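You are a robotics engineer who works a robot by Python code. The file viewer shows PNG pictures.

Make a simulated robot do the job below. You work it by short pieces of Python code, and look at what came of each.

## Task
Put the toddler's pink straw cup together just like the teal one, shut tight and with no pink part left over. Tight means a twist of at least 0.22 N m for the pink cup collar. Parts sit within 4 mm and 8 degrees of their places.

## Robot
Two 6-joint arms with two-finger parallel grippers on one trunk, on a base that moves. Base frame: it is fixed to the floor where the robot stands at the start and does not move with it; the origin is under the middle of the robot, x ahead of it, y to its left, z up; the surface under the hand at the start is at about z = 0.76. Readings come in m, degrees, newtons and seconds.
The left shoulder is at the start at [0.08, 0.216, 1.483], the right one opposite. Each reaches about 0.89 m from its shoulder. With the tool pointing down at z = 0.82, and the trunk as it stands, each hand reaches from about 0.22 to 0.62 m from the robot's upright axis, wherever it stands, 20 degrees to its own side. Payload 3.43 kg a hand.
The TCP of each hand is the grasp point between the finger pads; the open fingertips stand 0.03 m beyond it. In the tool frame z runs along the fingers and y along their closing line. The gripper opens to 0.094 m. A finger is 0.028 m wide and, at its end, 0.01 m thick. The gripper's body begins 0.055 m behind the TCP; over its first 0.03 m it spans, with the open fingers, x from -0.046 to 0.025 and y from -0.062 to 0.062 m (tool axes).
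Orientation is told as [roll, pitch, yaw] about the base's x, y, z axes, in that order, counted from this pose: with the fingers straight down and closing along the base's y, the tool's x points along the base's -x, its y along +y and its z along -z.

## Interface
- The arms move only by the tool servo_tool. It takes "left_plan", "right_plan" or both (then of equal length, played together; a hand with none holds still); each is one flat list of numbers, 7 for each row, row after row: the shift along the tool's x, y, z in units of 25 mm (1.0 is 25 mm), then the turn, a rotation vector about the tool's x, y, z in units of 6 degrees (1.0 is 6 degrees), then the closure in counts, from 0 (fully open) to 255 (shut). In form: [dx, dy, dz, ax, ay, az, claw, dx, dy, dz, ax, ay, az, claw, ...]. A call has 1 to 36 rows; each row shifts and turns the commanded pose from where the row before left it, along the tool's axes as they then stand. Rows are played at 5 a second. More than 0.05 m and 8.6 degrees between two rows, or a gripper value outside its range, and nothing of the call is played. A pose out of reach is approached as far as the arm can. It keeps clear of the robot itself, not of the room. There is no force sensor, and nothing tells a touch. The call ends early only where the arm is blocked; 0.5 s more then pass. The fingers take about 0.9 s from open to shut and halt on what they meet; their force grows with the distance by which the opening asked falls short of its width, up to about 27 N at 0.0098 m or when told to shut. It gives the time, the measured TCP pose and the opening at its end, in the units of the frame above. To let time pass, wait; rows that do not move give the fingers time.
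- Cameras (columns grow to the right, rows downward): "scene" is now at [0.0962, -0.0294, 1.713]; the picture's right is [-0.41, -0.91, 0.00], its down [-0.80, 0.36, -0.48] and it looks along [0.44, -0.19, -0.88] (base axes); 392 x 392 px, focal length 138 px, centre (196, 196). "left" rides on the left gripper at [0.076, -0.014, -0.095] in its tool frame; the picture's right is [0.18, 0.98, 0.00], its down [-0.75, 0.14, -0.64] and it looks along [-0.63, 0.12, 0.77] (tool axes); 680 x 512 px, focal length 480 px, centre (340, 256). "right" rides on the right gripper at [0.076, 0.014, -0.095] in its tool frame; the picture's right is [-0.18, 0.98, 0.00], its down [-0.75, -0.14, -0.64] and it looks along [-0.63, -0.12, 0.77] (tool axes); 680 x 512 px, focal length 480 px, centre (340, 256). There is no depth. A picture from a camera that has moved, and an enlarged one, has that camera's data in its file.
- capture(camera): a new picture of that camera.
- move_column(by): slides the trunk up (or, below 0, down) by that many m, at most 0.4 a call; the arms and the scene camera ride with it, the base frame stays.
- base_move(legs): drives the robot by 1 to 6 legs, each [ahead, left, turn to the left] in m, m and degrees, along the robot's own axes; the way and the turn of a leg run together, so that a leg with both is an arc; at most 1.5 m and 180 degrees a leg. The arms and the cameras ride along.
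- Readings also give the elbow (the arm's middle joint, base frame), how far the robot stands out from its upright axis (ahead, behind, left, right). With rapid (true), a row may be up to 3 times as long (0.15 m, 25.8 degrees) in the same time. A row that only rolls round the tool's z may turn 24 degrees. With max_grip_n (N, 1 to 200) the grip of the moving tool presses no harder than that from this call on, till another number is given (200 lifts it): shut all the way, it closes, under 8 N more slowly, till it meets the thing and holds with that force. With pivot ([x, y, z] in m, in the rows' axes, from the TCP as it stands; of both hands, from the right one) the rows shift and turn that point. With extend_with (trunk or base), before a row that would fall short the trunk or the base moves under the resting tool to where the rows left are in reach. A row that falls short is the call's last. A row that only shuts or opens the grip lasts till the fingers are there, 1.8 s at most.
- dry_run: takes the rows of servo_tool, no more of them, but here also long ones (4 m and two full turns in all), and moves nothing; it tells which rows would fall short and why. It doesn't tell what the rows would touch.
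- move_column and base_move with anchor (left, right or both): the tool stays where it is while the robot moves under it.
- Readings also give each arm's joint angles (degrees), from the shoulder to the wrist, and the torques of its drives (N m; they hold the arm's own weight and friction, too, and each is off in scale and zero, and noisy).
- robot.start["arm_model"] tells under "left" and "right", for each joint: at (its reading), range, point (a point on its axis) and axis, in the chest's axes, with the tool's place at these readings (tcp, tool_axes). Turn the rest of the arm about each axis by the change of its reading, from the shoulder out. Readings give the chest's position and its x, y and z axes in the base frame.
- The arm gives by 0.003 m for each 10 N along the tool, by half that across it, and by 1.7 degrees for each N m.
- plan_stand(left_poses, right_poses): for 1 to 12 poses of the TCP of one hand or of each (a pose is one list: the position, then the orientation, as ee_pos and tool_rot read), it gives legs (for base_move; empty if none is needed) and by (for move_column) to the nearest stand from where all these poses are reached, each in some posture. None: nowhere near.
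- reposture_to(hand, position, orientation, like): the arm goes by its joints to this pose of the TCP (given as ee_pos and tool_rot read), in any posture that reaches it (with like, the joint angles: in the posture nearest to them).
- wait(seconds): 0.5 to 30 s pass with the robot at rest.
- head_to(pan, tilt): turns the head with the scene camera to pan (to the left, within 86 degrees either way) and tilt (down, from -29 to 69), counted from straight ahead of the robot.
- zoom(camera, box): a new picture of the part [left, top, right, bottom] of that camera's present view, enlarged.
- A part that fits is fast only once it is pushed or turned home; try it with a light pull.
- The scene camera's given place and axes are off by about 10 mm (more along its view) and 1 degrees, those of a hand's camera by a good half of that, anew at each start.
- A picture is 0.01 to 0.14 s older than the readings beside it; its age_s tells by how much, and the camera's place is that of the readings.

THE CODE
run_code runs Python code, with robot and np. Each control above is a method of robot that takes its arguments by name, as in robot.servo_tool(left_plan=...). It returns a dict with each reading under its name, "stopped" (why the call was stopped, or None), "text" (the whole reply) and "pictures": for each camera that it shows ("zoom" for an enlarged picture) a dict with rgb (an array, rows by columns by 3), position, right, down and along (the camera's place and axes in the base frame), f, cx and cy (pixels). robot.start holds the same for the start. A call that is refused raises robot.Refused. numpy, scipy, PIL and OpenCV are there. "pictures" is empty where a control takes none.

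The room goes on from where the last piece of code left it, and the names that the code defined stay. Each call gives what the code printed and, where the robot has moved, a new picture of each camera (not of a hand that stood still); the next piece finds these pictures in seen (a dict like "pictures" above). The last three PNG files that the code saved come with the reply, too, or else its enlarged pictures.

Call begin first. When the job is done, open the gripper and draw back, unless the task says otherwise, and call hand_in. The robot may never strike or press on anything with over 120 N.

Request:
begin()

```text
The code runs in /workdir/runs/start0.
t: 0.0
left_ee_pos: [0.545, -0.0307, 1.0742]
left_tool_rot: [0.0, 0.0, 0.0]
left_width: 0.0938
left_joint angles: [-27.8, 31.0, 0.0, 81.7, 0.0, -112.7, 27.8]
left_joint torques: [-0.62, 17.2, 0.07, 8.75, -0.2, -0.2, -0.17]
left_elbow: [0.2746, 0.1146, 1.1933]
right_ee_pos: [0.3476, -0.4007, 1.0129]
right_tool_rot: [0.0, 0.0, 0.0]
right_width: 0.094
right_joint angles: [34.8, -2.5, 0.0, 117.4, 0.0, -114.9, -34.8]
right_joint torques: [-0.23, 6.57, -0.5, 4.88, -0.07, 0.13, 0.01]
right_elbow: [0.0984, -0.2273, 1.1169]
trunk travel left (down, up): [-0.814, 0.026]
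robot x, y, heading: [0.0016, 0.0052, 0.1]
stands out: [0.597, 0.332, 0.31, 0.463]
chest position: [0.0004, -0.0008, 1.4823]
chest axes: [[1.0, 0.0, -0.0002], [0.0, 1.0, 0.0001], [0.0002, -0.0001, 1.0]]
head pan, tilt: [-23.9, 61.5]
at 0 s; pictures: scene, right, left
```

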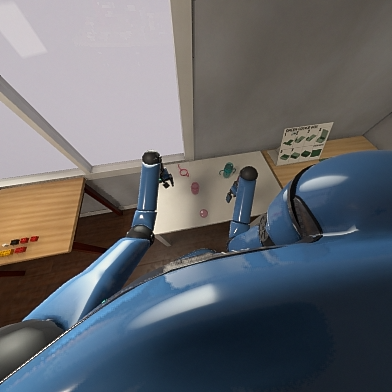

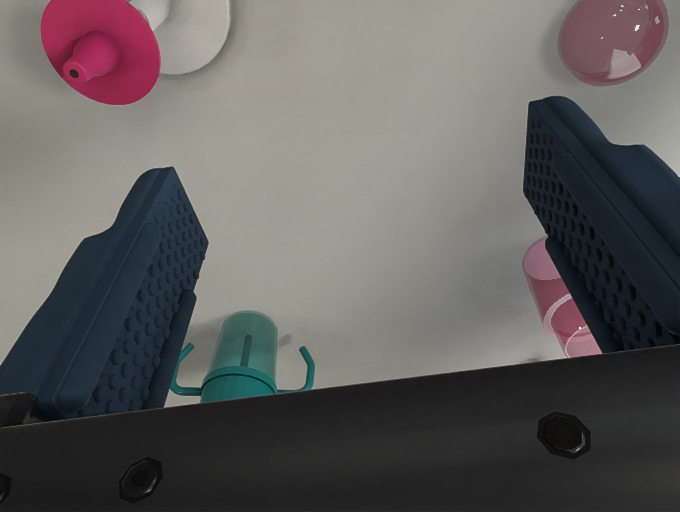

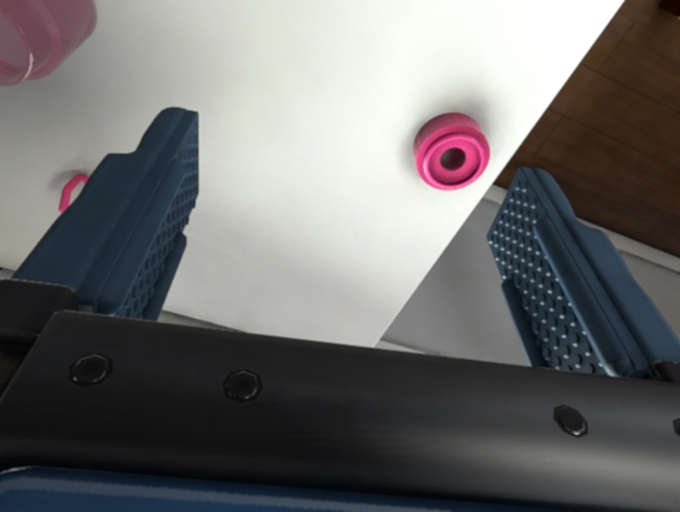

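```python
r=robot.zoom(camera="scene", box=[150,140,270,260])
print(r['text'])
print(robot.start.keys())
print(robot.start['arm_model'])
for k,v in robot.start['pictures'].items():
    print(k,{a:b for a,b in v.items() if a!='rgb'})
```

```text
3.27 times; it has an f, cx and cy of its own
dict_keys(['stopped', 'text', 't', 'left_ee_pos', 'left_tool_rot', 'left_width', 'left_joint angles', 'left_joint torques', 'left_elbow', 'right_ee_pos', 'right_tool_rot', 'right_width', 'right_joint angles', 'right_joint torques', 'right_elbow', 'trunk travel left (down, up)', 'robot x, y, heading', 'stands out', 'chest position', 'chest axes', 'head pan, tilt', 'pictures', 'arm_model'])
{'left': {'at': [-27.81, 31.02, 0.0, 81.71, 0.0, -112.72, 27.81], 'range': [[-107.0, 107.0], [-66.0, 124.0], [0.0, 0.0], [2.0, 147.0], [-164.0, 164.0], [-115.0, 115.0], [-172.0, 172.0]], 'point': [[0.0797, 0.2158, 0.1021], [0.0797, 0.2158, 0.0002], [0.1293, 0.1896, -0.093], [0.273, 0.1138, -0.2913], [0.3685, 0.0634, -0.2861], [0.5447, -0.0295, -0.2027], [0.5447, -0.0296, -0.2727]], 'axis': [[-0.0002, 0.0001, 1.0], [-0.4666, -0.8845, 0.0], [0.0, 0.0, 0.0], [-0.4666, -0.8845, 0.0], [-0.8157, 0.4303, -0.3865], [-0.4666, -0.8845, -0.0001], [-0.0003, 0.0001, 1.0]], 'slides': [False, False, False, False, False, False, False], 'tcp': [0.5447, -0.0296, -0.4077], 'tool_axes': [[-1.0, 0.0, -0.0003], [0.0, 1.0, -0.0001], [0.0003, -0.0001, -1.0]]}, 'right': {'at': [34.75, -2.47, 0.0, 117.35, -0.01, -114.88, -34.77], 'range': [[-107.0, 107.0], [-66.0, 124.0], [0.0, 0.0], [2.0, 147.0], [-164.0, 164.0], [-115.0, 115.0], [-172.0, 172.0]], 'point': [[0.0797, -0.2155, 0.1021], [0.0797, -0.2155, 0.0002], [0.0759, -0.2128, -0.1084], [0.0973, -0.2277, -0.3635], [0.1858, -0.2891, -0.3542], [0.3468, -0.4008, -0.2633], [0.3468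, -0.4008, -0.3333]], 'axis': [[0.0002, -0.0001, -1.0], [-0.57, -0.8216, 0.0], [0.0, 0.0, 0.0], [-0.57, -0.8216, 0.0], [0.7453, -0.5171, 0.4209], [-0.5701, -0.8216, 0.0001], [0.0002, -0.0002, -1.0]], 'slides': [False, False, False, False, False, False, False], 'tcp': [0.3468, -0.4008, -0.4683], 'tool_axes': [[-1.0, -0.0002, -0.0002], [-0.0002, 1.0, -0.0002], [0.0002, -0.0002, -1.0]]}}
scene {'position': array([ 0.0962, -0.0294,  1.713 ]), 'right': array([-0.4056, -0.914 ,  0.    ]), 'down': array([-0.8037,  0.3566, -0.4764]), 'along': array([ 0.4354, -0.1932, -0.8793]), 'f': 137.7, 'cx': 196.0, 'cy': 196.0, 'age_s': 0.018}
right {'position': array([ 0.2707, -0.3867,  1.1102]), 'right': array([0.1848, 0.9828, 0.0015]), 'down': array([ 0.7546, -0.1428,  0.6404]), 'along': array([ 0.6297, -0.1172, -0.768 ]), 'f': 480.1, 'cx': 340.0, 'cy': 256.0, 'age_s': 0.034}
left {'position': array([ 0.4686, -0.0432,  1.1698]), 'right': array([-1.849e-01,  9.828e-01,  1.000e-04]), 'down': array([0.7531, 0.1416, 0.6425]), 'along': array([ 0.6314,  0.1189, -0.7663]), 'f': 480.1, 'cx': 340.0, 'cy': 256.0, 'age_s': 0.041}
at 0 s; pictures: 002_zoom.png
```

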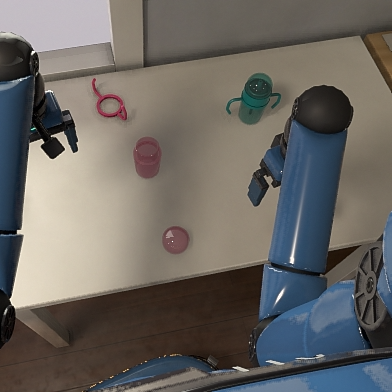

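```python
import numpy as np, cv2
from PIL import Image
from scipy.spatial.transform import Rotation as Rot
R0=np.array([[-1,0,0],[0,1,0],[0,0,-1.]])
def rot_of(rpy): return Rot.from_euler('xyz',rpy,degrees=True).as_matrix()@R0
def rpy_of(R): return Rot.from_matrix(R@R0.T).as_euler('xyz',degrees=True)
S={'r':robot.start}
def ray(p,u,v):
    d=p['along']+p['right']*(u-p['cx'])/p['f']+p['down']*(v-p['cy'])/p['f']
    return np.array(p['position']),d/np.linalg.norm(d)
def onz(p,u,v,z):
    o,d=ray(p,u,v); return o+d*(z-o[2])/d[2]
def proj(p,X):
    d=np.array(X)-p['position']; z=d@p['along']
    return np.array([p['cx']+p['f']*(d@p['right'])/z,p['cy']+p['f']*(d@p['down'])/z])
def tri(rays):
    A=np.zeros((3,3));b=np.zeros(3)
    for o,d in rays:
        M=np.eye(3)-np.outer(d,d);A+=M;b+=M@o
    X=np.linalg.solve(A,b)
    return X,[float(np.linalg.norm((np.eye(3)-np.outer(d,d))@(X-o))) for o,d in rays]
def save(p,name,scale=1):
    im=Image.fromarray(p['rgb'] if isinstance(p,dict) else p)
    if scale!=1: im=im.resize((int(im.width*scale),int(im.height*scale)),Image.LANCZOS)
    im.save(name)
P0=robot.start['pictures']
z1=robot.zoom(camera="scene", box=[212,155,242,185])['pictures']['zoom']; save(z1,'z1.png',2)
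z2=robot.zoom(camera="scene", box=[168,158,208,198])['pictures']['zoom']; save(z2,'z2.png',2)
z3=robot.zoom(camera="right", box=[20,0,260,180])['pictures']['zoom']; save(z3,'z3.png')
s=P0['scene']
for n,uv in dict(teal=(227,176),bottle=(195,192),ring=(184,172),cap=(204,213)).items(): print(n,onz(s,*uv,0.76))
print('collar',onz(P0['left'],452,150,0.77))
print('stand',onz(P0['right'],180,20,0.76),'cap',onz(P0['right'],612,35,0.77),'teal',onz(P0['right'],248,335,0.76))
```

```text
teal [ 0.6383042  -0.55966906  0.76      ]
bottle [ 0.60459068 -0.24623911  0.76      ]
ring [ 0.82725608 -0.23968508  0.76      ]
cap [ 0.41377379 -0.2348858   0.76      ]
collar [0.65437892 0.09631721 0.77      ]
stand [ 0.33444231 -0.5077772   0.76      ] cap [ 0.3946911  -0.22481139  0.77      ] teal [ 0.65024358 -0.56051801  0.76      ]
at 0 s; pictures: z1.png, z2.png, z3.png
```

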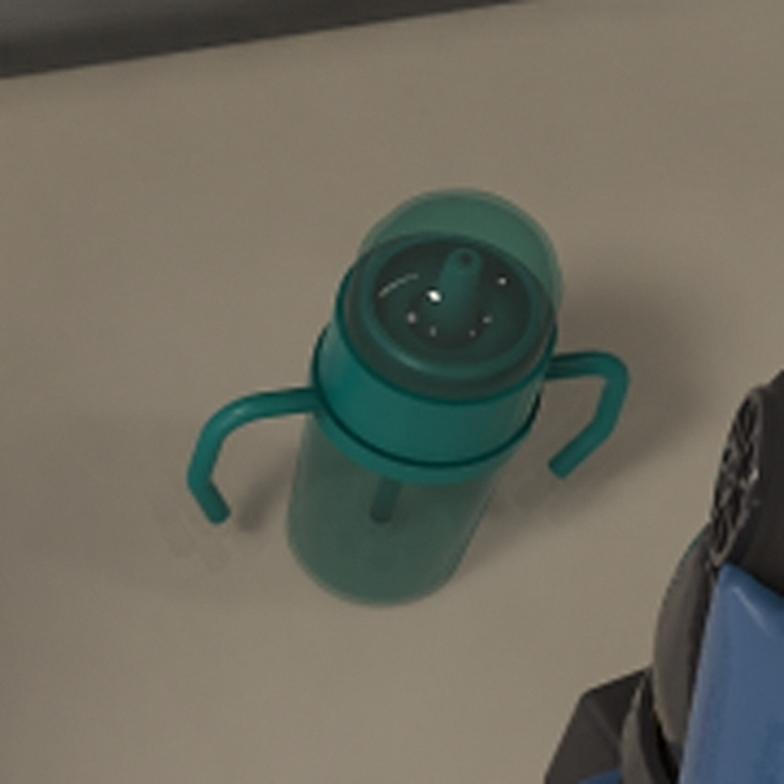

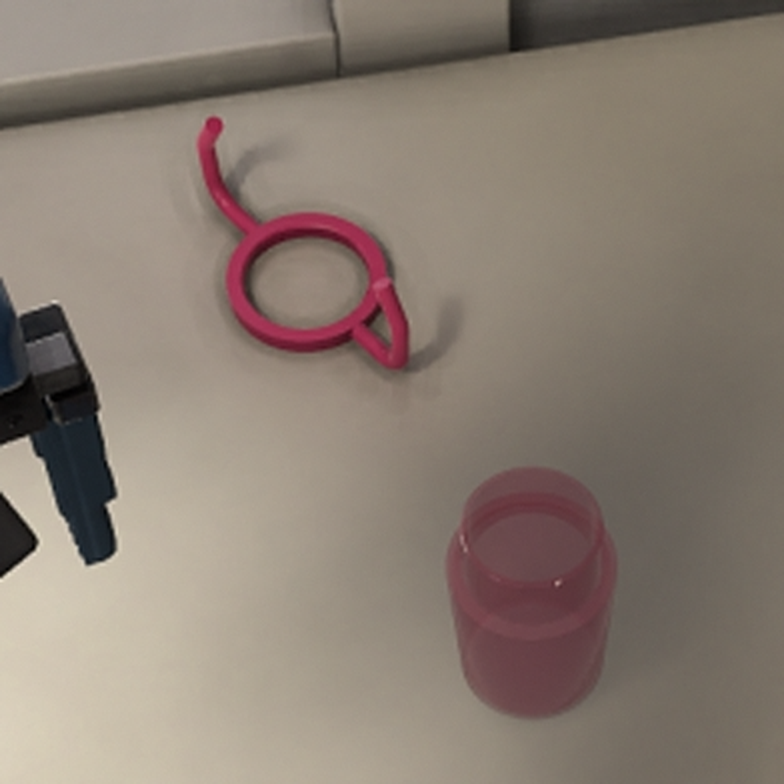

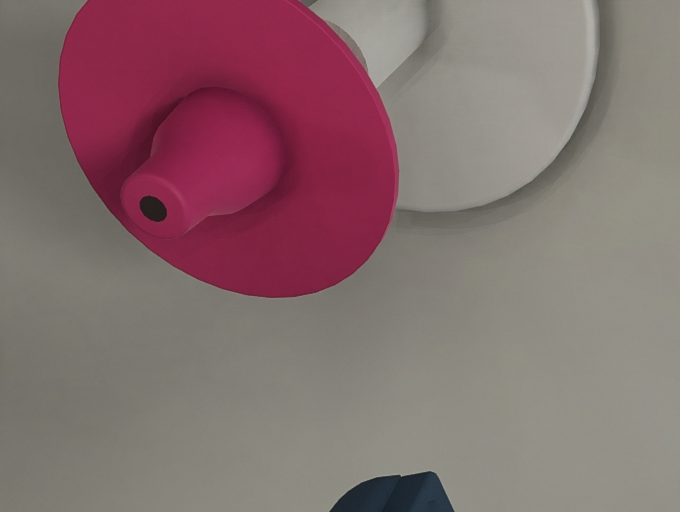

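```python
G={'left':0,'right':0}
def upd(r):
    S['r']=r; return r
def pose(h):
    r=S['r']; return np.array(r[h+'_ee_pos']),rot_of(r[h+'_tool_rot'])
def rows_between(p0,Ra,p1,Rb,g,step=0.03,ang=7.0,n=None):
    rv=Rot.from_matrix(Ra.T@Rb).as_rotvec()
    if n is None: n=max(1,int(np.ceil(np.linalg.norm(p1-p0)/step)),int(np.ceil(np.degrees(np.linalg.norm(rv))/ang)))
    rows=[];R=Ra.copy()
    for i in range(n):
        d=R.T@((p1-p0)/n)
        rows.append(list(d/0.025)+list(np.degrees(rv/n)/6)+[g])
        R=R@Rot.from_rotvec(rv/n).as_matrix()
    return rows
def flat(rows): return [float(x) for r in rows for x in r]
def show(h=None):
    r=S['r']
    for k in ([h] if h else ['left','right']):
        print(k,np.round(r[k+'_ee_pos'],4),r[k+'_tool_rot'],'w',r[k+'_width'],'q',r[k+'_joint angles'],'tq',r[k+'_joint torques'])
    print('t',r['t'],'stopped',r['stopped'],'chest',r['chest position'],'base',r['robot x, y, heading'])
def play(h,rows,**kw):
    for i in range(0,len(rows),36):
        r=upd(robot.servo_tool(**{h+'_plan':flat(rows[i:i+36])},**kw))
        if r['stopped']:
            print('STOPPED',r['stopped']); break
    return r
def move(h,p=None,R=None,step=0.03,ang=7.0,dry=False,**kw):
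    p0,Ra=pose(h)
    p=p0 if p is None else np.array(p,float)
    if R is None: R=Ra
    R=np.array(R,float)
    if R.shape==(3,): R=rot_of(R)
    rows=rows_between(p0,Ra,p,R,G[h],step,ang)
    if dry:
        rows=rows_between(p0,Ra,p,R,G[h],n=min(36,len(rows)))
        print(robot.dry_run(**{h+'_plan':flat(rows)})['text']); return
    return play(h,rows,**kw)
def grip(h,g,n=1,**kw):
    G[h]=g
    return play(h,[[0,0,0,0,0,0,g]]*n,**kw)
def cap(c): return robot.capture(camera=c)['pictures'][c]
def zoom(c,box): return robot.zoom(camera=c,box=[float(b) for b in box])['pictures']['zoom']
z1=zoom('left',[392,100,512,200]); save(z1,'z1.png')
z2=zoom('right',[530,0,680,112]); save(z2,'z2.png')
z3=zoom('right',[160,290,330,418]); save(z3,'z3.png')
move('left',[0.45,0.1,1.05],dry=True)
move('right',[0.30,-0.45,1.05],dry=True)
```

```text
left hand would fall short: row 2, 3, 4, 5, 6 (row 2: joint 5 at its end (1 is at the shoulder); short by 0.01 m and 0.0 degrees; no clear posture reaches the last pose from here; it does with the base -0.071 m ahead and 0.071 to the left; it does with the tool turned by [-15.0, 0.0, 0.0] degrees about the base axes; with extend_with the robot looks for a place from which the rows are in reach)
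right hand would fall short: row 1, 2, 3 (row 1: joint 5 at its end (1 is at the shoulder); short by 0.018 m and 0.0 degrees; no clear posture reaches the last pose from here; it does with the base 0.0 m ahead and 0.2 to the left; it does with the tool turned by [-15.0, 0.0, 0.0] degrees about the base axes; with extend_with the robot looks for a place from which the rows are in reach)
at 0 s; pictures: scene, z1.png, z2.png, z3.png
```

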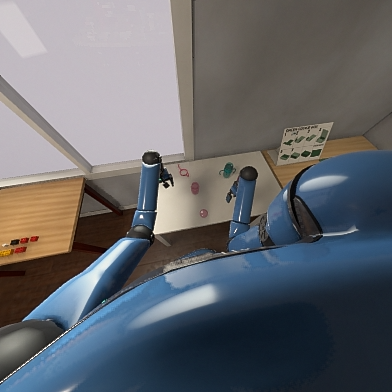

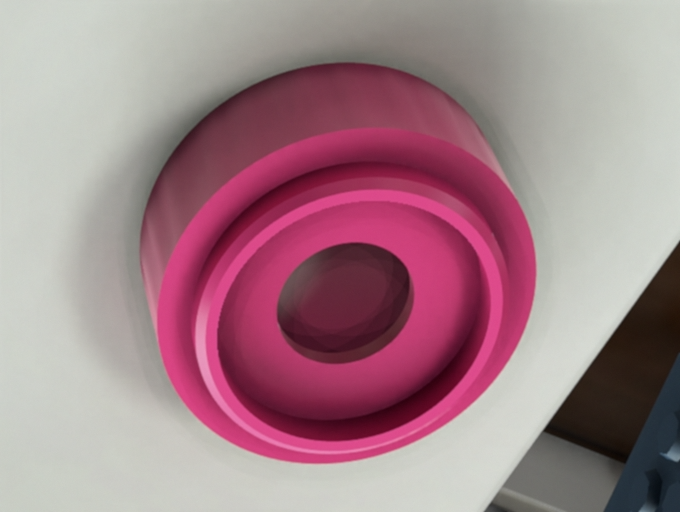

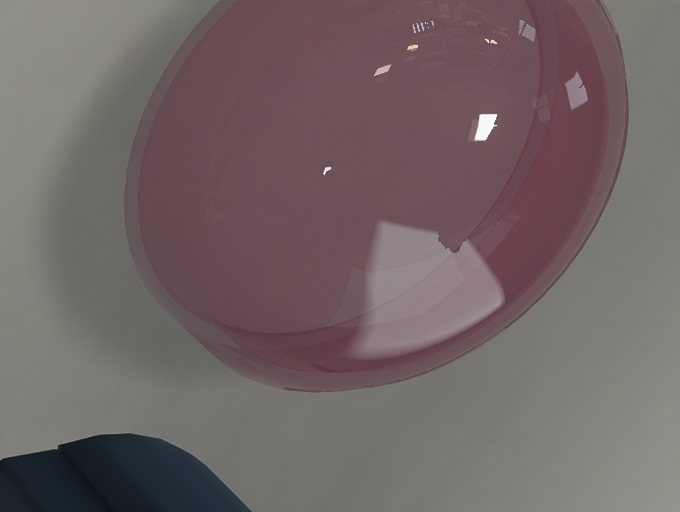

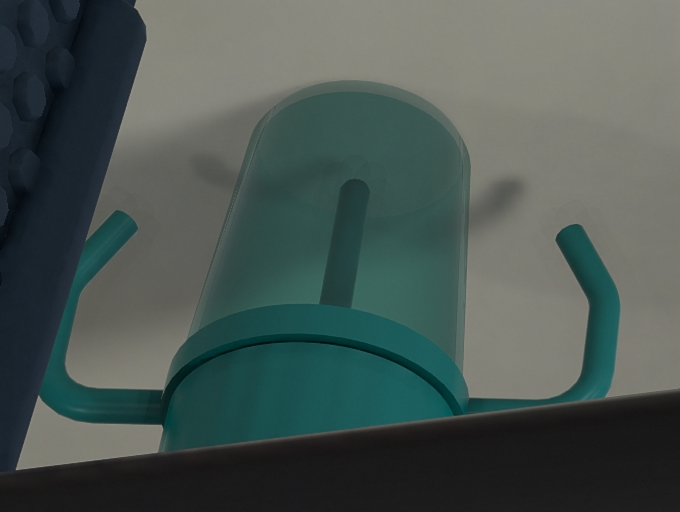

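```python
from scipy.optimize import least_squares
AM=robot.start['arm_model']
def fk(h,q,full=False):
    m=AM[h];R=np.eye(3);t=np.zeros(3);pts=[]
    for i in range(7):
        a=np.array(m['axis'][i]);p=np.array(m['point'][i])
        pts.append(R@p+t)
        if np.linalg.norm(a)<.5: continue
        Ri=Rot.from_rotvec(a/np.linalg.norm(a)*np.radians(q[i]-m['at'][i])).as_matrix()
        t=t+R@(p-Ri@p);R=R@Ri
    P=R@np.array(m['tcp'])+t;Rt=R@np.array(m['tool_axes']).T
    return (P,Rt,pts) if full else (P,Rt)
idx=[0,1,3,4,5,6]
def ik(h,p,R,chest=None,head=None,q0=None,tries=12):
    r=S['r']
    c=np.array(r['chest position'] if chest is None else chest)
    C=np.array(r['chest axes']).T if head is None else Rot.from_euler('z',head,degrees=True).as_matrix()
    R=np.array(R,float)
    if R.shape==(3,):R=rot_of(R)
    pl=C.T@(np.array(p)-c);Rl=C.T@R
    rg=np.array(AM[h]['range'])[idx]
    def f(x):
        q=np.zeros(7);q[idx]=x;P,Rt=fk(h,q)
        return np.r_[P-pl,0.3*Rot.from_matrix(Rt@Rl.T).as_rotvec()]
    sols=[];rs=np.random.RandomState(0)
    starts=[np.array(r[h+'_joint angles'] if q0 is None else q0)[idx]]+[rg[:,0]+(rg[:,1]-rg[:,0])*rs.rand(6) for _ in range(tries)]
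    for x0 in starts:
        s=least_squares(f,np.clip(x0,rg[:,0]+.01,rg[:,1]-.01),bounds=(rg[:,0],rg[:,1]),x_scale=50,max_nfev=60)
        if np.linalg.norm(s.fun)<1e-3 and not any(np.abs(s.x-y).max()<2 for y in sols): sols.append(s.x)
    return [np.round(np.insert(x,2,0),1).tolist() for x in sols]
print(fk('left',robot.start['left_joint angles']))
s=P0['scene']
def zs(u,v): return (150+u/3.267,140+v/3.267)
for n,uv in dict(backright=zs(362,37),frontleft=zs(17,311),front2=zs(265,262),front3=zs(392,238),back2=zs(145,67),back3=zs(45,80),r2=zs(392,100)).items(): print(n,onz(s,*uv,0.76))
for uv in [(625,0),(378,345),(160,310)]: print(onz(P0['left'],*uv,0.76))
print(robot.plan_stand(left_poses=[[0.827,-0.24,0.79,0,0,0],[0.827,-0.24,0.9,0,0,0]])['text'])
print(robot.plan_stand(right_poses=[[0.827,-0.24,0.79,0,0,0],[0.827,-0.24,0.9,0,0,0]])['text'])
```

```text
(array([ 0.54466215, -0.02947631, -0.40793713]), array([[-1.00000003e+00,  2.57563678e-08,  1.45615712e-04],
       [ 5.30515990e-08,  1.00000000e+00, -1.85747134e-05],
       [-1.45615712e-04, -1.85747090e-05, -1.00000004e+00]]))
backright [ 0.76059777 -1.00121027  0.76      ]
frontleft [0.40307299 0.13876926 0.76      ]
front2 [ 0.28496539 -0.38923489  0.76      ]
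front3 [ 0.21727876 -0.68059345  0.76      ]
back2 [ 0.91164381 -0.37504757  0.76      ]
back3 [ 0.9798834 -0.1047527  0.76     ]
r2 [ 0.53649882 -0.93255174  0.76      ]
[0.51297465 0.18845504 0.76      ]
[0.94753722 0.09796503 0.76      ]
[ 0.93234036 -0.18115176  0.76      ]
legs: [[0.15, -0.225, 0.0], [0.0, 0.0, -60.0]]
by: -0.1
legs: [[0.75, 0.375, 0.0]]
by: -0.1
at 0 s; pictures: scene
```

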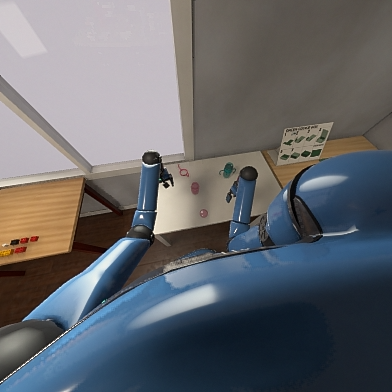

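```python
print(ik('right',[0.40,-0.36,1.02],[0,0,-90],tries=2), ik('left',[0.58,-0.03,1.07],[0,0,-60],tries=2))
move('right',[0.40,-0.36,1.02],[0,0,-90],dry=True)
move('left',[0.58,-0.03,1.07],[0,0,-60],dry=True)
move('right',[0.40,-0.36,1.02],[0,0,-90])
move('left',[0.58,-0.03,1.07],[0,0,-60])
show()
```

```text
[] [[-26.1, 36.1, 0.0, 72.0, 0.0, -108.1, -33.9]]
every row is in reach
every row is in reach
left [ 0.5803 -0.0302  1.0719] [-0.2, 0.0, -60.0] w 0.0938 q [-26.1, 36.2, 0.0, 72.1, 0.1, -108.3, -33.9] tq [-0.52, 18.54, -0.36, 8.28, -0.23, -0.14, -0.08]
right [ 0.4006 -0.3599  1.0184] [0.2, -0.1, -89.9] w 0.094 q [24.2, 1.5, 0.0, 113.9, 0.0, -115.0, 65.8] tq [-0.13, 7.57, -0.57, 4.98, -0.04, 0.15, 0.0]
t 5.3 stopped None chest [0.0007, -0.0009, 1.4823] base [0.0016, 0.0052, 0.1]
at 5 s; pictures: scene, right, left
```

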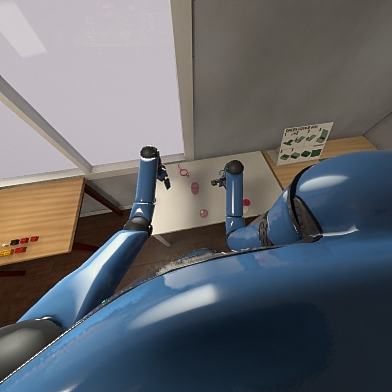

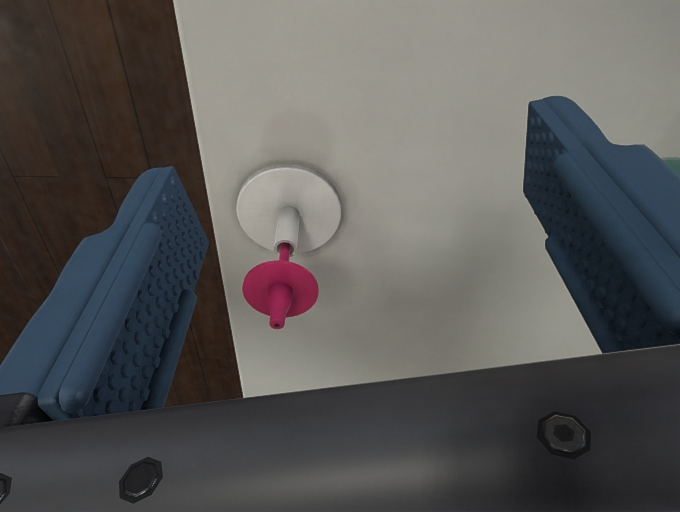

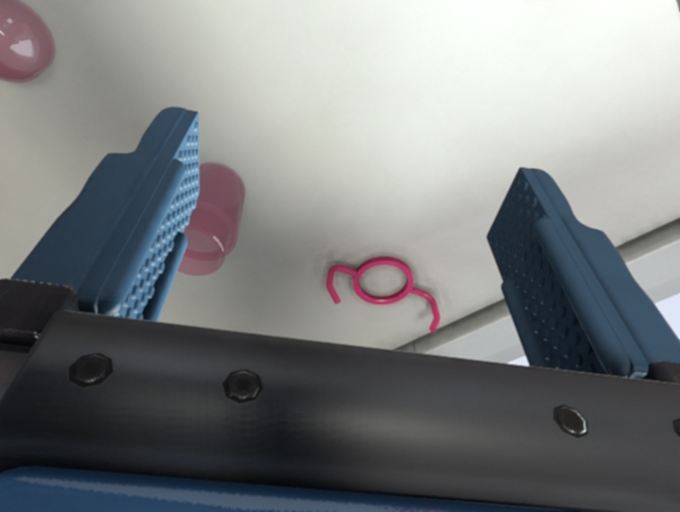

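```python
P1=dict(seen)
z1=zoom('right',[170,160,410,340]); save(z1,'z1.png')
z2=zoom('left',[305,230,465,350]); save(z2,'z2.png')
z3=zoom('scene',[160,130,290,260]); save(z3,'z3.png',2)
print('tip',tri([ray(P0['right'],74,73),ray(P1['right'],276,325)]))
print('ring',onz(P1['left'],383,281,0.768), tri([ray(P1['left'],383,281),ray(P0['scene'],168+307/19.6,158+276/19.6)]))
print('standbase',onz(P1['right'],289,209,0.765))
```

```text
tip (array([ 0.32334547, -0.51931116,  0.89124649]), [0.0013372195589323925, 0.0013372195589322633])
ring [ 0.80595762 -0.21929198  0.768     ] (array([ 0.83144884, -0.23834929,  0.74353168]), [0.0070520271553292345, 0.007052027155329401])
standbase [ 0.32545101 -0.51089822  0.765     ]
at 5 s; pictures: z1.png, z2.png, z3.png
```

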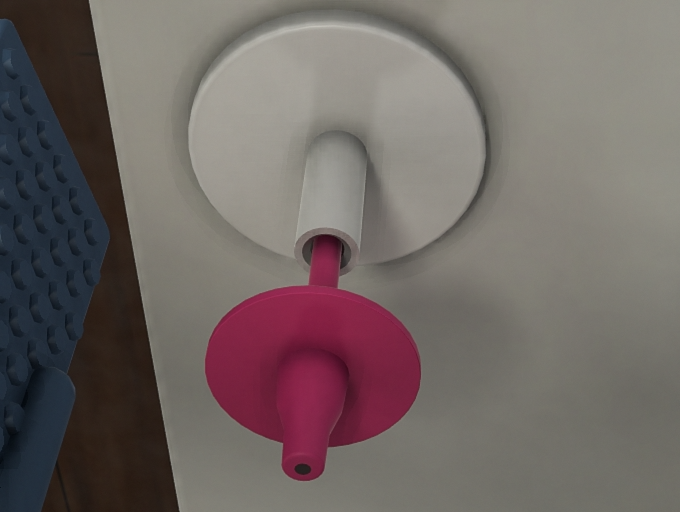

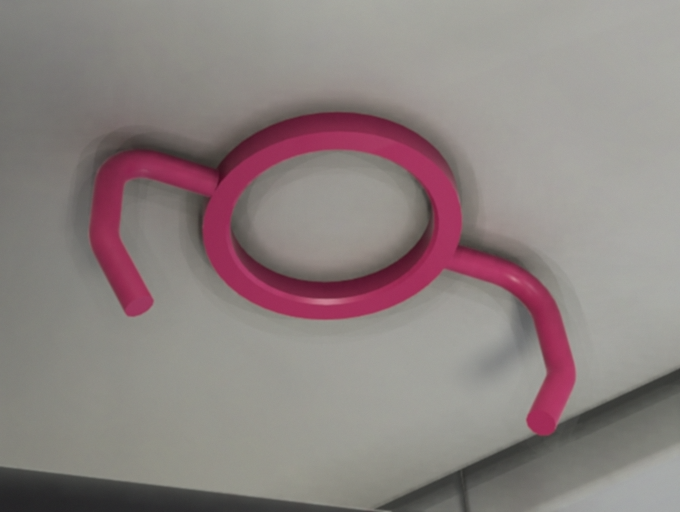

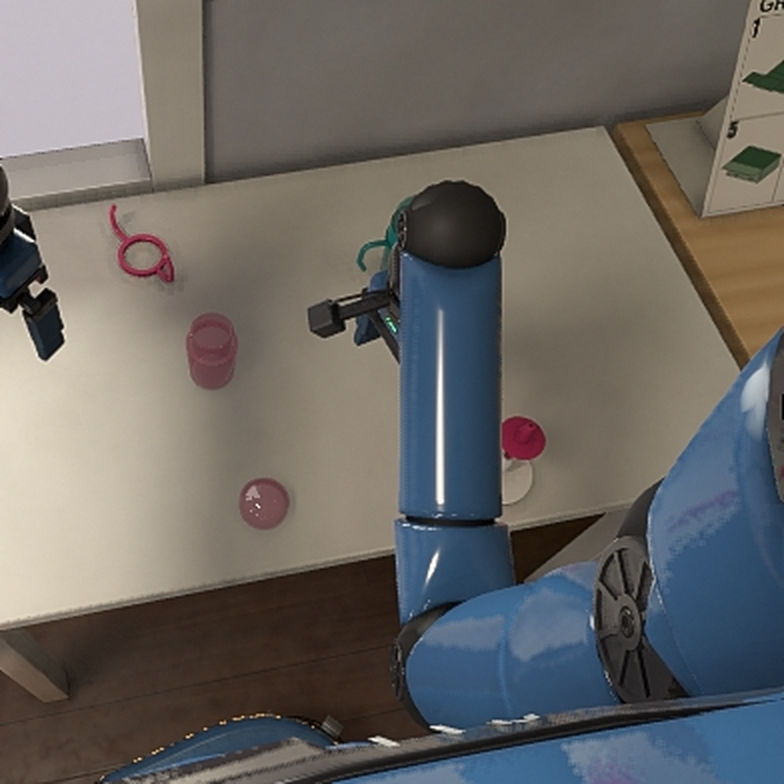

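```python
r=upd(robot.base_move(legs=[[0,0,-12.9],[0,-0.17,0],[0.10,0,0]]))
print(r['text'])
upd(robot.head_to(pan=0,tilt=55))
```

```text
t: 9.6
left_ee_pos: [0.6185, -0.3514, 1.071]
left_tool_rot: [-0.1, 0.0, -72.8]
left_width: 0.0938
left_joint angles: [-26.1, 36.1, 0.0, 72.2, 0.1, -108.3, -33.7]
left_joint torques: [-0.39, 18.52, -0.28, 7.68, -0.21, -0.2, -0.15]
left_elbow: [0.3746, -0.1544, 1.2131]
right_ee_pos: [0.3672, -0.6321, 1.0174]
right_tool_rot: [0.1, 0.0, -103.0]
right_width: 0.094
right_joint angles: [24.2, 1.5, 0.0, 113.9, 0.0, -115.0, 65.8]
right_joint torques: [-0.25, 7.74, -0.47, 4.79, -0.05, 0.11, 0.01]
right_elbow: [0.1245, -0.4465, 1.1222]
trunk travel left (down, up): [-0.814, 0.026]
robot x, y, heading: [0.059, -0.1928, -13.0]
stands out: [0.642, 0.403, 0.359, 0.41]
chest position: [0.0616, -0.192, 1.4833]
chest axes: [[0.9744, -0.225, -0.0011], [0.225, 0.9744, 0.0003], [0.001, -0.0005, 1.0]]
head pan, tilt: [-23.9, 61.5]
at 11 s; pictures: scene, right, left
```

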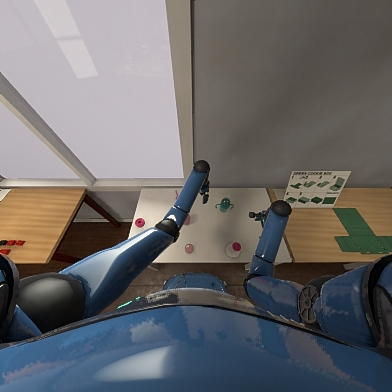

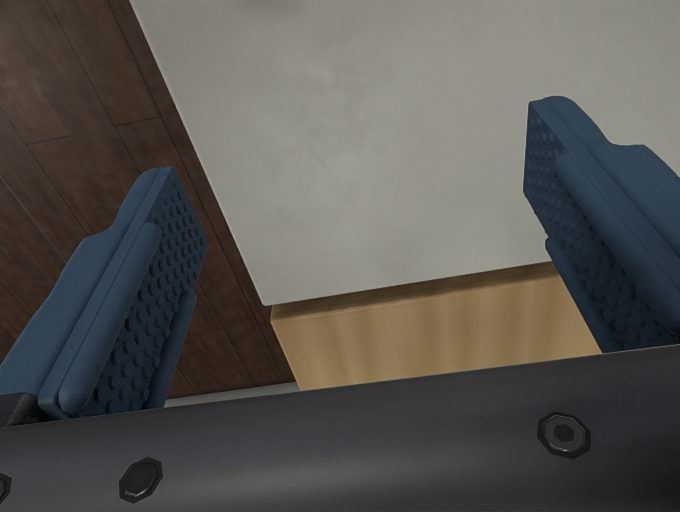

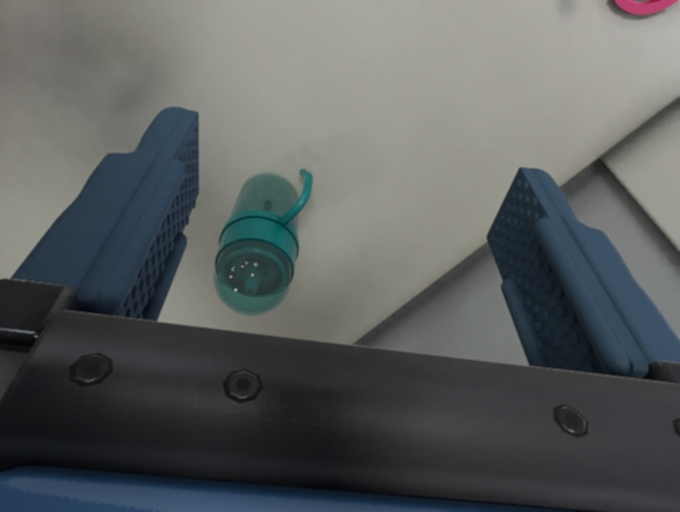

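```python
P2=dict(seen)
z1=zoom('left',[160,165,370,322]); save(z1,'z1.png'); P2['tealz']=z1
HD=-13.0
def Rz(a): return Rot.from_euler('z',a,degrees=True).as_matrix()
def Ry(a): return Rot.from_euler('y',a,degrees=True).as_matrix()
def Rx(a): return Rot.from_euler('x',a,degrees=True).as_matrix()
def ori(yaw,tilt=0,roll=0):  # fingers lean 'tilt' deg toward heading yaw; roll about tool z
    return Rz(yaw)@Ry(-tilt)@R0@Rz(roll)
CAM={}
for h in ['left','right']:
    p=P0[h];T=np.array(robot.start[h+'_ee_pos']);R=rot_of(robot.start[h+'_tool_rot'])
    CAM[h]=dict(o=R.T@(p['position']-T),M=R.T@np.c_[p['right'],p['down'],p['along']])
    print(h,CAM[h])
def lookpose(h,X,R,dist,u=340,v=200):
    d=CAM[h]['M']@np.array([(u-340)/480,(v-256)/480,1]);d/=np.linalg.norm(d)
    return np.array(X)-R@(CAM[h]['o']+d*dist)
R=ori(10,35); p=lookpose('right',[0.645,-0.56,0.85],R,0.30,v=190); print(p,rpy_of(R))
print(ik('right',p,R,tries=3)); move('right',p,R,dry=True)
```

```text
left {'o': array([ 0.0764, -0.0125, -0.0956]), 'M': array([[ 1.849e-01, -7.531e-01, -6.314e-01],
       [ 9.828e-01,  1.416e-01,  1.189e-01],
       [-1.000e-04, -6.425e-01,  7.663e-01]])}
right {'o': array([ 0.0769,  0.014 , -0.0973]), 'M': array([[-0.1848, -0.7546, -0.6297],
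       [ 0.9828, -0.1428, -0.1172],
       [-0.0015, -0.6404,  0.768 ]])}
[ 0.48958875 -0.57217602  0.93315509] [  0. -35.  10.]
[[18.1, -3.6, 0.0, 97.1, 24.1, -67.6, -45.2]]
every row is in reach
at 11 s; pictures: scene, z1.png
```

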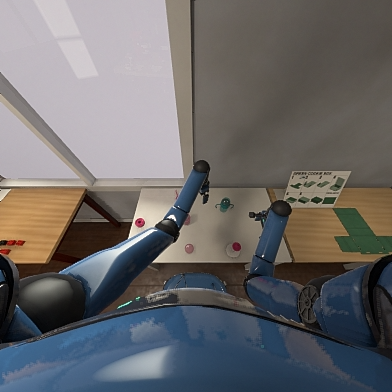

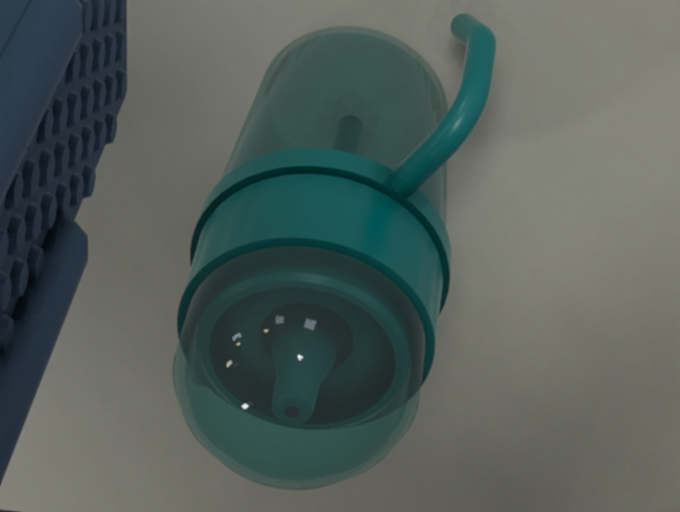

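```python
move('right',p+[0,0,0.06],R); move('right',p,R)
Rl=ori(-13,10); pl=np.array([0.66,-0.2,1.0]); print(ik('left',pl,Rl,tries=2))
move('left',pl,Rl)
show()
a=cap('right'); print(proj(a,[0.645,-0.56,0.76]),proj(a,[0.645,-0.56,0.92]))
```

```text
[[-10.5, 20.9, 0.0, 83.8, -1.8, -94.9, 10.2]]
left [ 0.6624 -0.2002  1.0009] [-0.3, -10.0, -13.2] w 0.0938 q [-10.5, 21.0, 0.0, 83.6, -1.6, -94.6, 10.1] tq [-0.34, 14.97, -0.54, 8.12, -0.28, -0.09, -0.15]
right [ 0.4895 -0.5727  0.93  ] [-0.1, -34.8, 10.1] w 0.094 q [18.1, -3.5, 0.0, 96.8, 23.9, -67.4, -45.2] tq [-0.28, 6.82, -0.56, 5.61, 0.4, 0.63, 0.01]
t 17.9 stopped None chest [0.0589, -0.1923, 1.4824] base [0.0589, -0.1928, -13.0]
[327.16137025  68.72660659] [354.15609626 305.49831398]
at 18 s; pictures: scene, right, left
```

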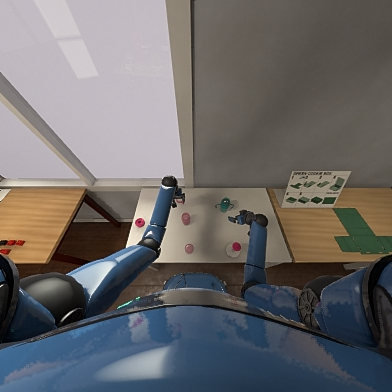

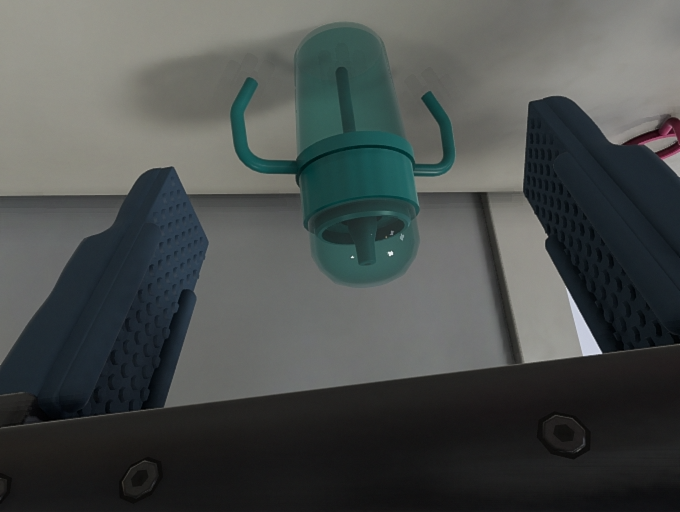

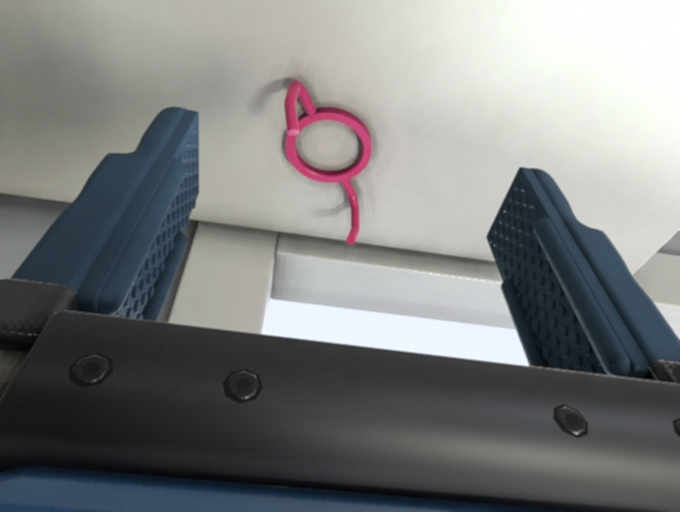

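```python
P3=dict(seen)
z1=zoom('right',[160,10,540,296]); P3['tealz']=z1; save(z1['rgb'][::-1,::-1],'z1.png',1.5)
z2=zoom('right',[260,130,470,288]); P3['tealz2']=z2; save(z2['rgb'][::-1,::-1],'z2.png',1.5)
z3=zoom('left',[215,72,445,245]); P3['ringz']=z3; save(z3,'z3.png')
print({k:v for k,v in z1.items() if k!='rgb'})
```

```text
{'position': array([ 0.3713, -0.579 ,  0.9662]), 'right': array([-0.0216,  0.9943,  0.1044]), 'down': array([ 0.2724, -0.0947,  0.9575]), 'along': array([ 0.9619,  0.0492, -0.2688]), 'f': 859.1, 'cx': 322.1, 'cy': 440.3, 'age_s': 0.034}
at 18 s; pictures: z1.png, z2.png, z3.png
```

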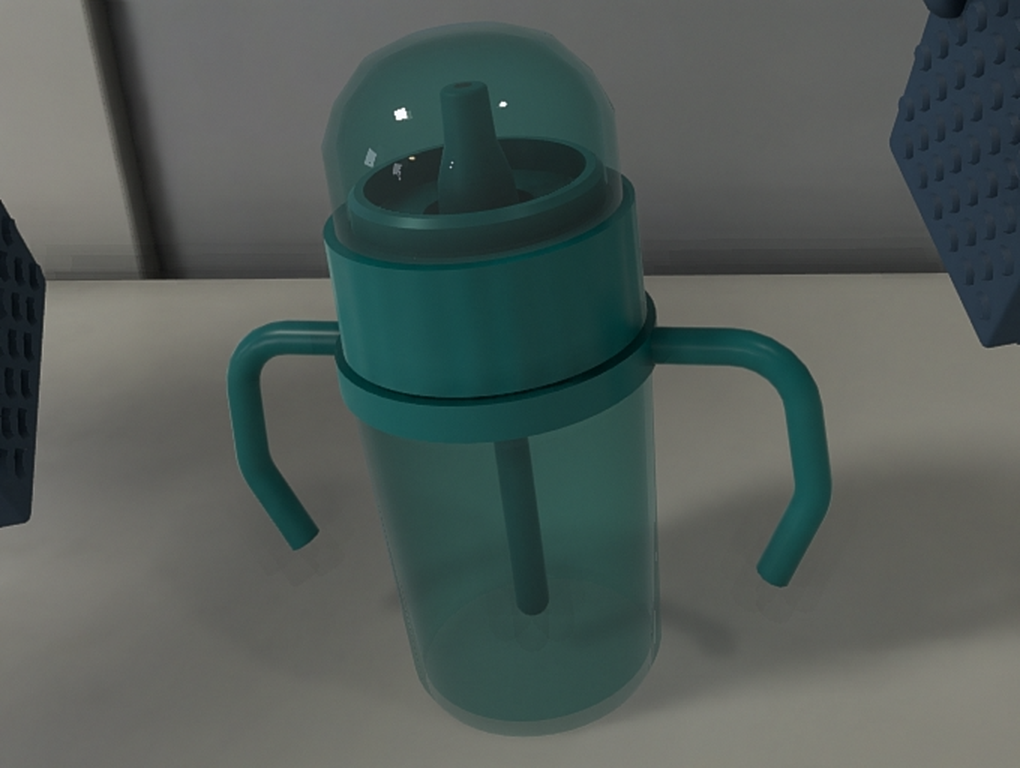

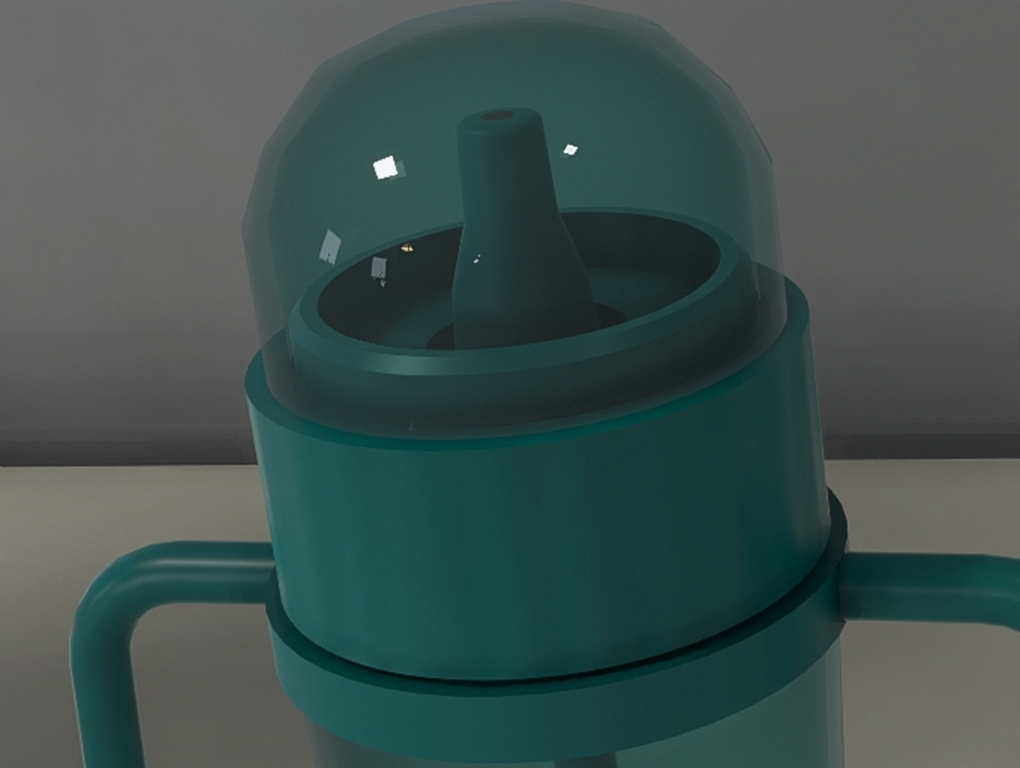

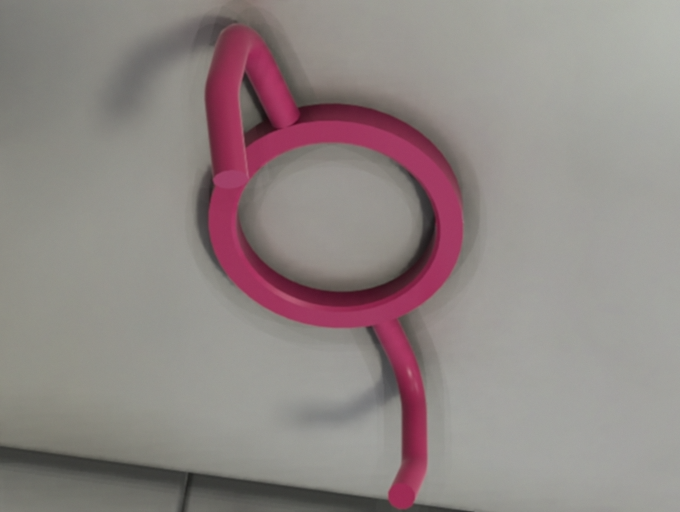

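```python
for h in ['left','right']:
    p=seen[h];T,R=pose(h)
    print(h,R.T@(p['position']-T), (R.T@np.c_[p['right'],p['down'],p['along']]).round(4).tolist())
    P,Rt=fk(h,S['r'][h+'_joint angles']);C=np.array(S['r']['chest axes']).T
    print(' fk',C@P+S['r']['chest position'],T)
TIP=np.array([0.3233,-0.5193,0.891])
cands=[]
for yaw,tilt,roll,dist,u,v in [(-60,0,0,.22,340,100),(-100,0,0,.2,340,120),(-150,0,0,.2,340,120),(-170,-10,0,.2,340,150),(150,-10,0,.2,340,150),(100,-10,0,.2,340,150),(60,-10,0,.2,340,150),(-110,15,0,.28,340,150),(-130,0,0,.28,300,280),(-120,0,0,.25,500,50),(-120,0,0,.25,120,50),(-140,20,0,.2,340,60),(-30,-15,0,.2,340,100)]:
    R=ori(yaw,tilt,roll);p=lookpose('right',TIP,R,dist,u,v)
    print((yaw,tilt,dist,u,v),p.round(3),ik('right',p,R,tries=1))
```

```text
left [ 0.07701849 -0.01578908 -0.09493628] [[0.1861, -0.7524, -0.6319], [0.9825, 0.1422, 0.1202], [-0.0005, -0.6432, 0.7657]]
 fk [ 0.66110385 -0.2009403   0.99985743] [ 0.6624 -0.2002  1.0009]
right [ 0.0758031   0.01435706 -0.09679429] [[-0.1853, -0.753, -0.6313], [0.9827, -0.1421, -0.1189], [-0.0001, -0.6424, 0.7663]]
 fk [ 0.48950619 -0.57291458  0.93176045] [ 0.4895 -0.5727  0.93  ]
(-60, 0, 0.22, 340, 100) [ 0.322 -0.516  0.998] [[9.2, -14.8, 0.0, 125.9, -0.0, -111.2, 37.8]]
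(-100, 0, 0.2, 340, 120) [ 0.325 -0.516  0.976] [[9.1, -15.2, 0.0, 122.3, -0.0, -107.1, 77.9]]
(-150, 0, 0.2, 340, 120) [ 0.326 -0.518  0.976] [[9.4, -14.8, 0.0, 122.0, -0.0, -107.2, 127.6]]
(-170, -10, 0.2, 340, 150) [ 0.323 -0.522  0.972] [[15.4, -20.0, 0.0, 124.7, 6.2, -96.8, 142.8]]
(150, -10, 0.2, 340, 150) [ 0.321 -0.521  0.972] []
(100, -10, 0.2, 340, 150) [ 0.321 -0.519  0.972] [[2.7, -18.7, 0.0, 123.8, -9.2, -100.6, -117.8]]
(60, -10, 0.2, 340, 150) [ 0.321 -0.517  0.972] [[1.8, -14.7, 0.0, 120.6, -10.2, -108.3, -77.8]]
(-110, 15, 0.28, 340, 150) [ 0.362 -0.441  1.024] []
(-130, 0, 0.28, 300, 280) [ 0.424 -0.467  0.999] [[-5.1, -1.0, 0.0, 112.9, -0.0, -111.9, 122.1]]
(-120, 0, 0.25, 500, 50) [ 0.261 -0.479  1.023] [[5.8, -25.8, 0.0, 138.3, -0.0, -112.5, 101.2]]
(-120, 0, 0.25, 120, 50) [ 0.389 -0.592  1.015] [[16.7, 0.9, 0.0, 113.8, -0.0, -114.7, 90.3]]
(-140, 20, 0.2, 340, 60) [ 0.333 -0.507  0.985] []
(-30, -15, 0.2, 340, 100) [ 0.346 -0.533  0.975] []
at 18 s; pictures: none, as the robot has not moved
```

```python
LOG={'left':[],'right':[]}
def logpose(h,p):
    T,R=pose(h); P,Rt=fk(h,S['r'][h+'_joint angles']);C=np.array(S['r']['chest axes']).T
    LOG[h].append(dict(T=T,R=R,Tf=C@P+S['r']['chest position'],Rf=C@Rt,c=np.array(p['position']),M=np.c_[p['right'],p['down'],p['along']]))
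def find_dot(h,X,half=55):
    a=cap(h);u,v=proj(a,X)
    b=[u-half,v-half*.753,u+half,v+half*.753]
    dx=max(0,-b[0])-max(0,b[2]-680);dy=max(0,-b[1])-max(0,b[3]-512)
    b=[b[0]+dx,b[1]+dy,b[2]+dx,b[3]+dy]
    z=zoom(h,np.round(b));im=cv2.GaussianBlur(z['rgb'],(0,0),1.5).astype(int)
    pink=((im[...,0]-im[...,1])>45).astype(np.uint8)
    n,lab,st,ce=cv2.connectedComponentsWithStats(1-pink,connectivity=4)
    best=None
    for i in range(1,n):
        x,y,w,hh,A=st[i]
        if x==0 or y==0 or x+w==680 or y+hh==512 or A<150 or A>6000: continue
        if im[lab==i].mean()>90: continue
        if best is None or A>best[0]: best=(A,ce[i])
    logpose(h,z)
    return z,(None if best is None else best[1]+0.5)
CALD={'left':[],'right':[]}
def sheet(items,name):
    ims=[]
    for z,c in items:
        im=z['rgb'].copy()
        if c is not None: cv2.drawMarker(im,(int(c[0]),int(c[1])),(0,255,0),cv2.MARKER_CROSS,30,2)
        ims.append(cv2.resize(im,(272,205)))
    while len(ims)%4: ims.append(ims[0]*0)
    save(np.vstack([np.hstack(ims[i:i+4]) for i in range(0,len(ims),4)]),name)
move('right',[0.45,-0.56,1.0],ori(10,10))
for yaw,tilt,roll,dist,u,v in [(100,-10,0,.21,340,150),(60,-10,0,.21,340,150),(0,-10,0,.21,340,150),(-60,0,0,.22,340,100),(-100,0,0,.2,340,120),(-120,0,0,.25,500,50),(-120,0,0,.25,120,50),(-130,0,0,.28,300,280),(-150,0,0,.2,340,120),(-170,-10,0,.21,340,150)]:
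    R=ori(yaw,tilt,roll);p=lookpose('right',TIP,R,dist,u,v)
    r=move('right',p,R)
    if r['stopped']: break
    z,c=find_dot('right',TIP); CALD['right'].append((z,c)); print(yaw,c,proj(z,TIP).round(1))
sheet(CALD['right'],'z1.png'); show('right')
```

```text
100 [330.43846154 292.5619137 ] [338.3 254.8]
60 [399.81878698 310.08099112] [340.7 257.4]
0 [435.24720519 269.48485395] [338.2 255. ]
-60 [449.98344371 149.10080942] [341.9 255.9]
-100 [402.64744913 140.9228841 ] [337.2 255.2]
-120 [437.69691265  89.37989458] [337.6 257.4]
-120 [239.98459755 119.87562107] [338.7 256.3]
-130 [345.59032847 250.5729927 ] [340.4 254.5]
-150 [339.11592221 159.55742935] [341.6 258.1]
-170 [329.48545332 189.62381597] [342.6 256.7]
right [ 0.326  -0.5207  0.9817] [-0.1, 9.7, -169.8] w 0.094 q [14.6, -19.2, 0.0, 126.0, 6.1, -99.2, 143.6] tq [0.21, 2.17, -0.54, 5.49, 0.06, 0.25, -0.02]
t 36.8 stopped None chest [0.0584, -0.1918, 1.4826] base [0.0589, -0.1928, -13.0]
at 37 s; pictures: scene, right, z1.png
```

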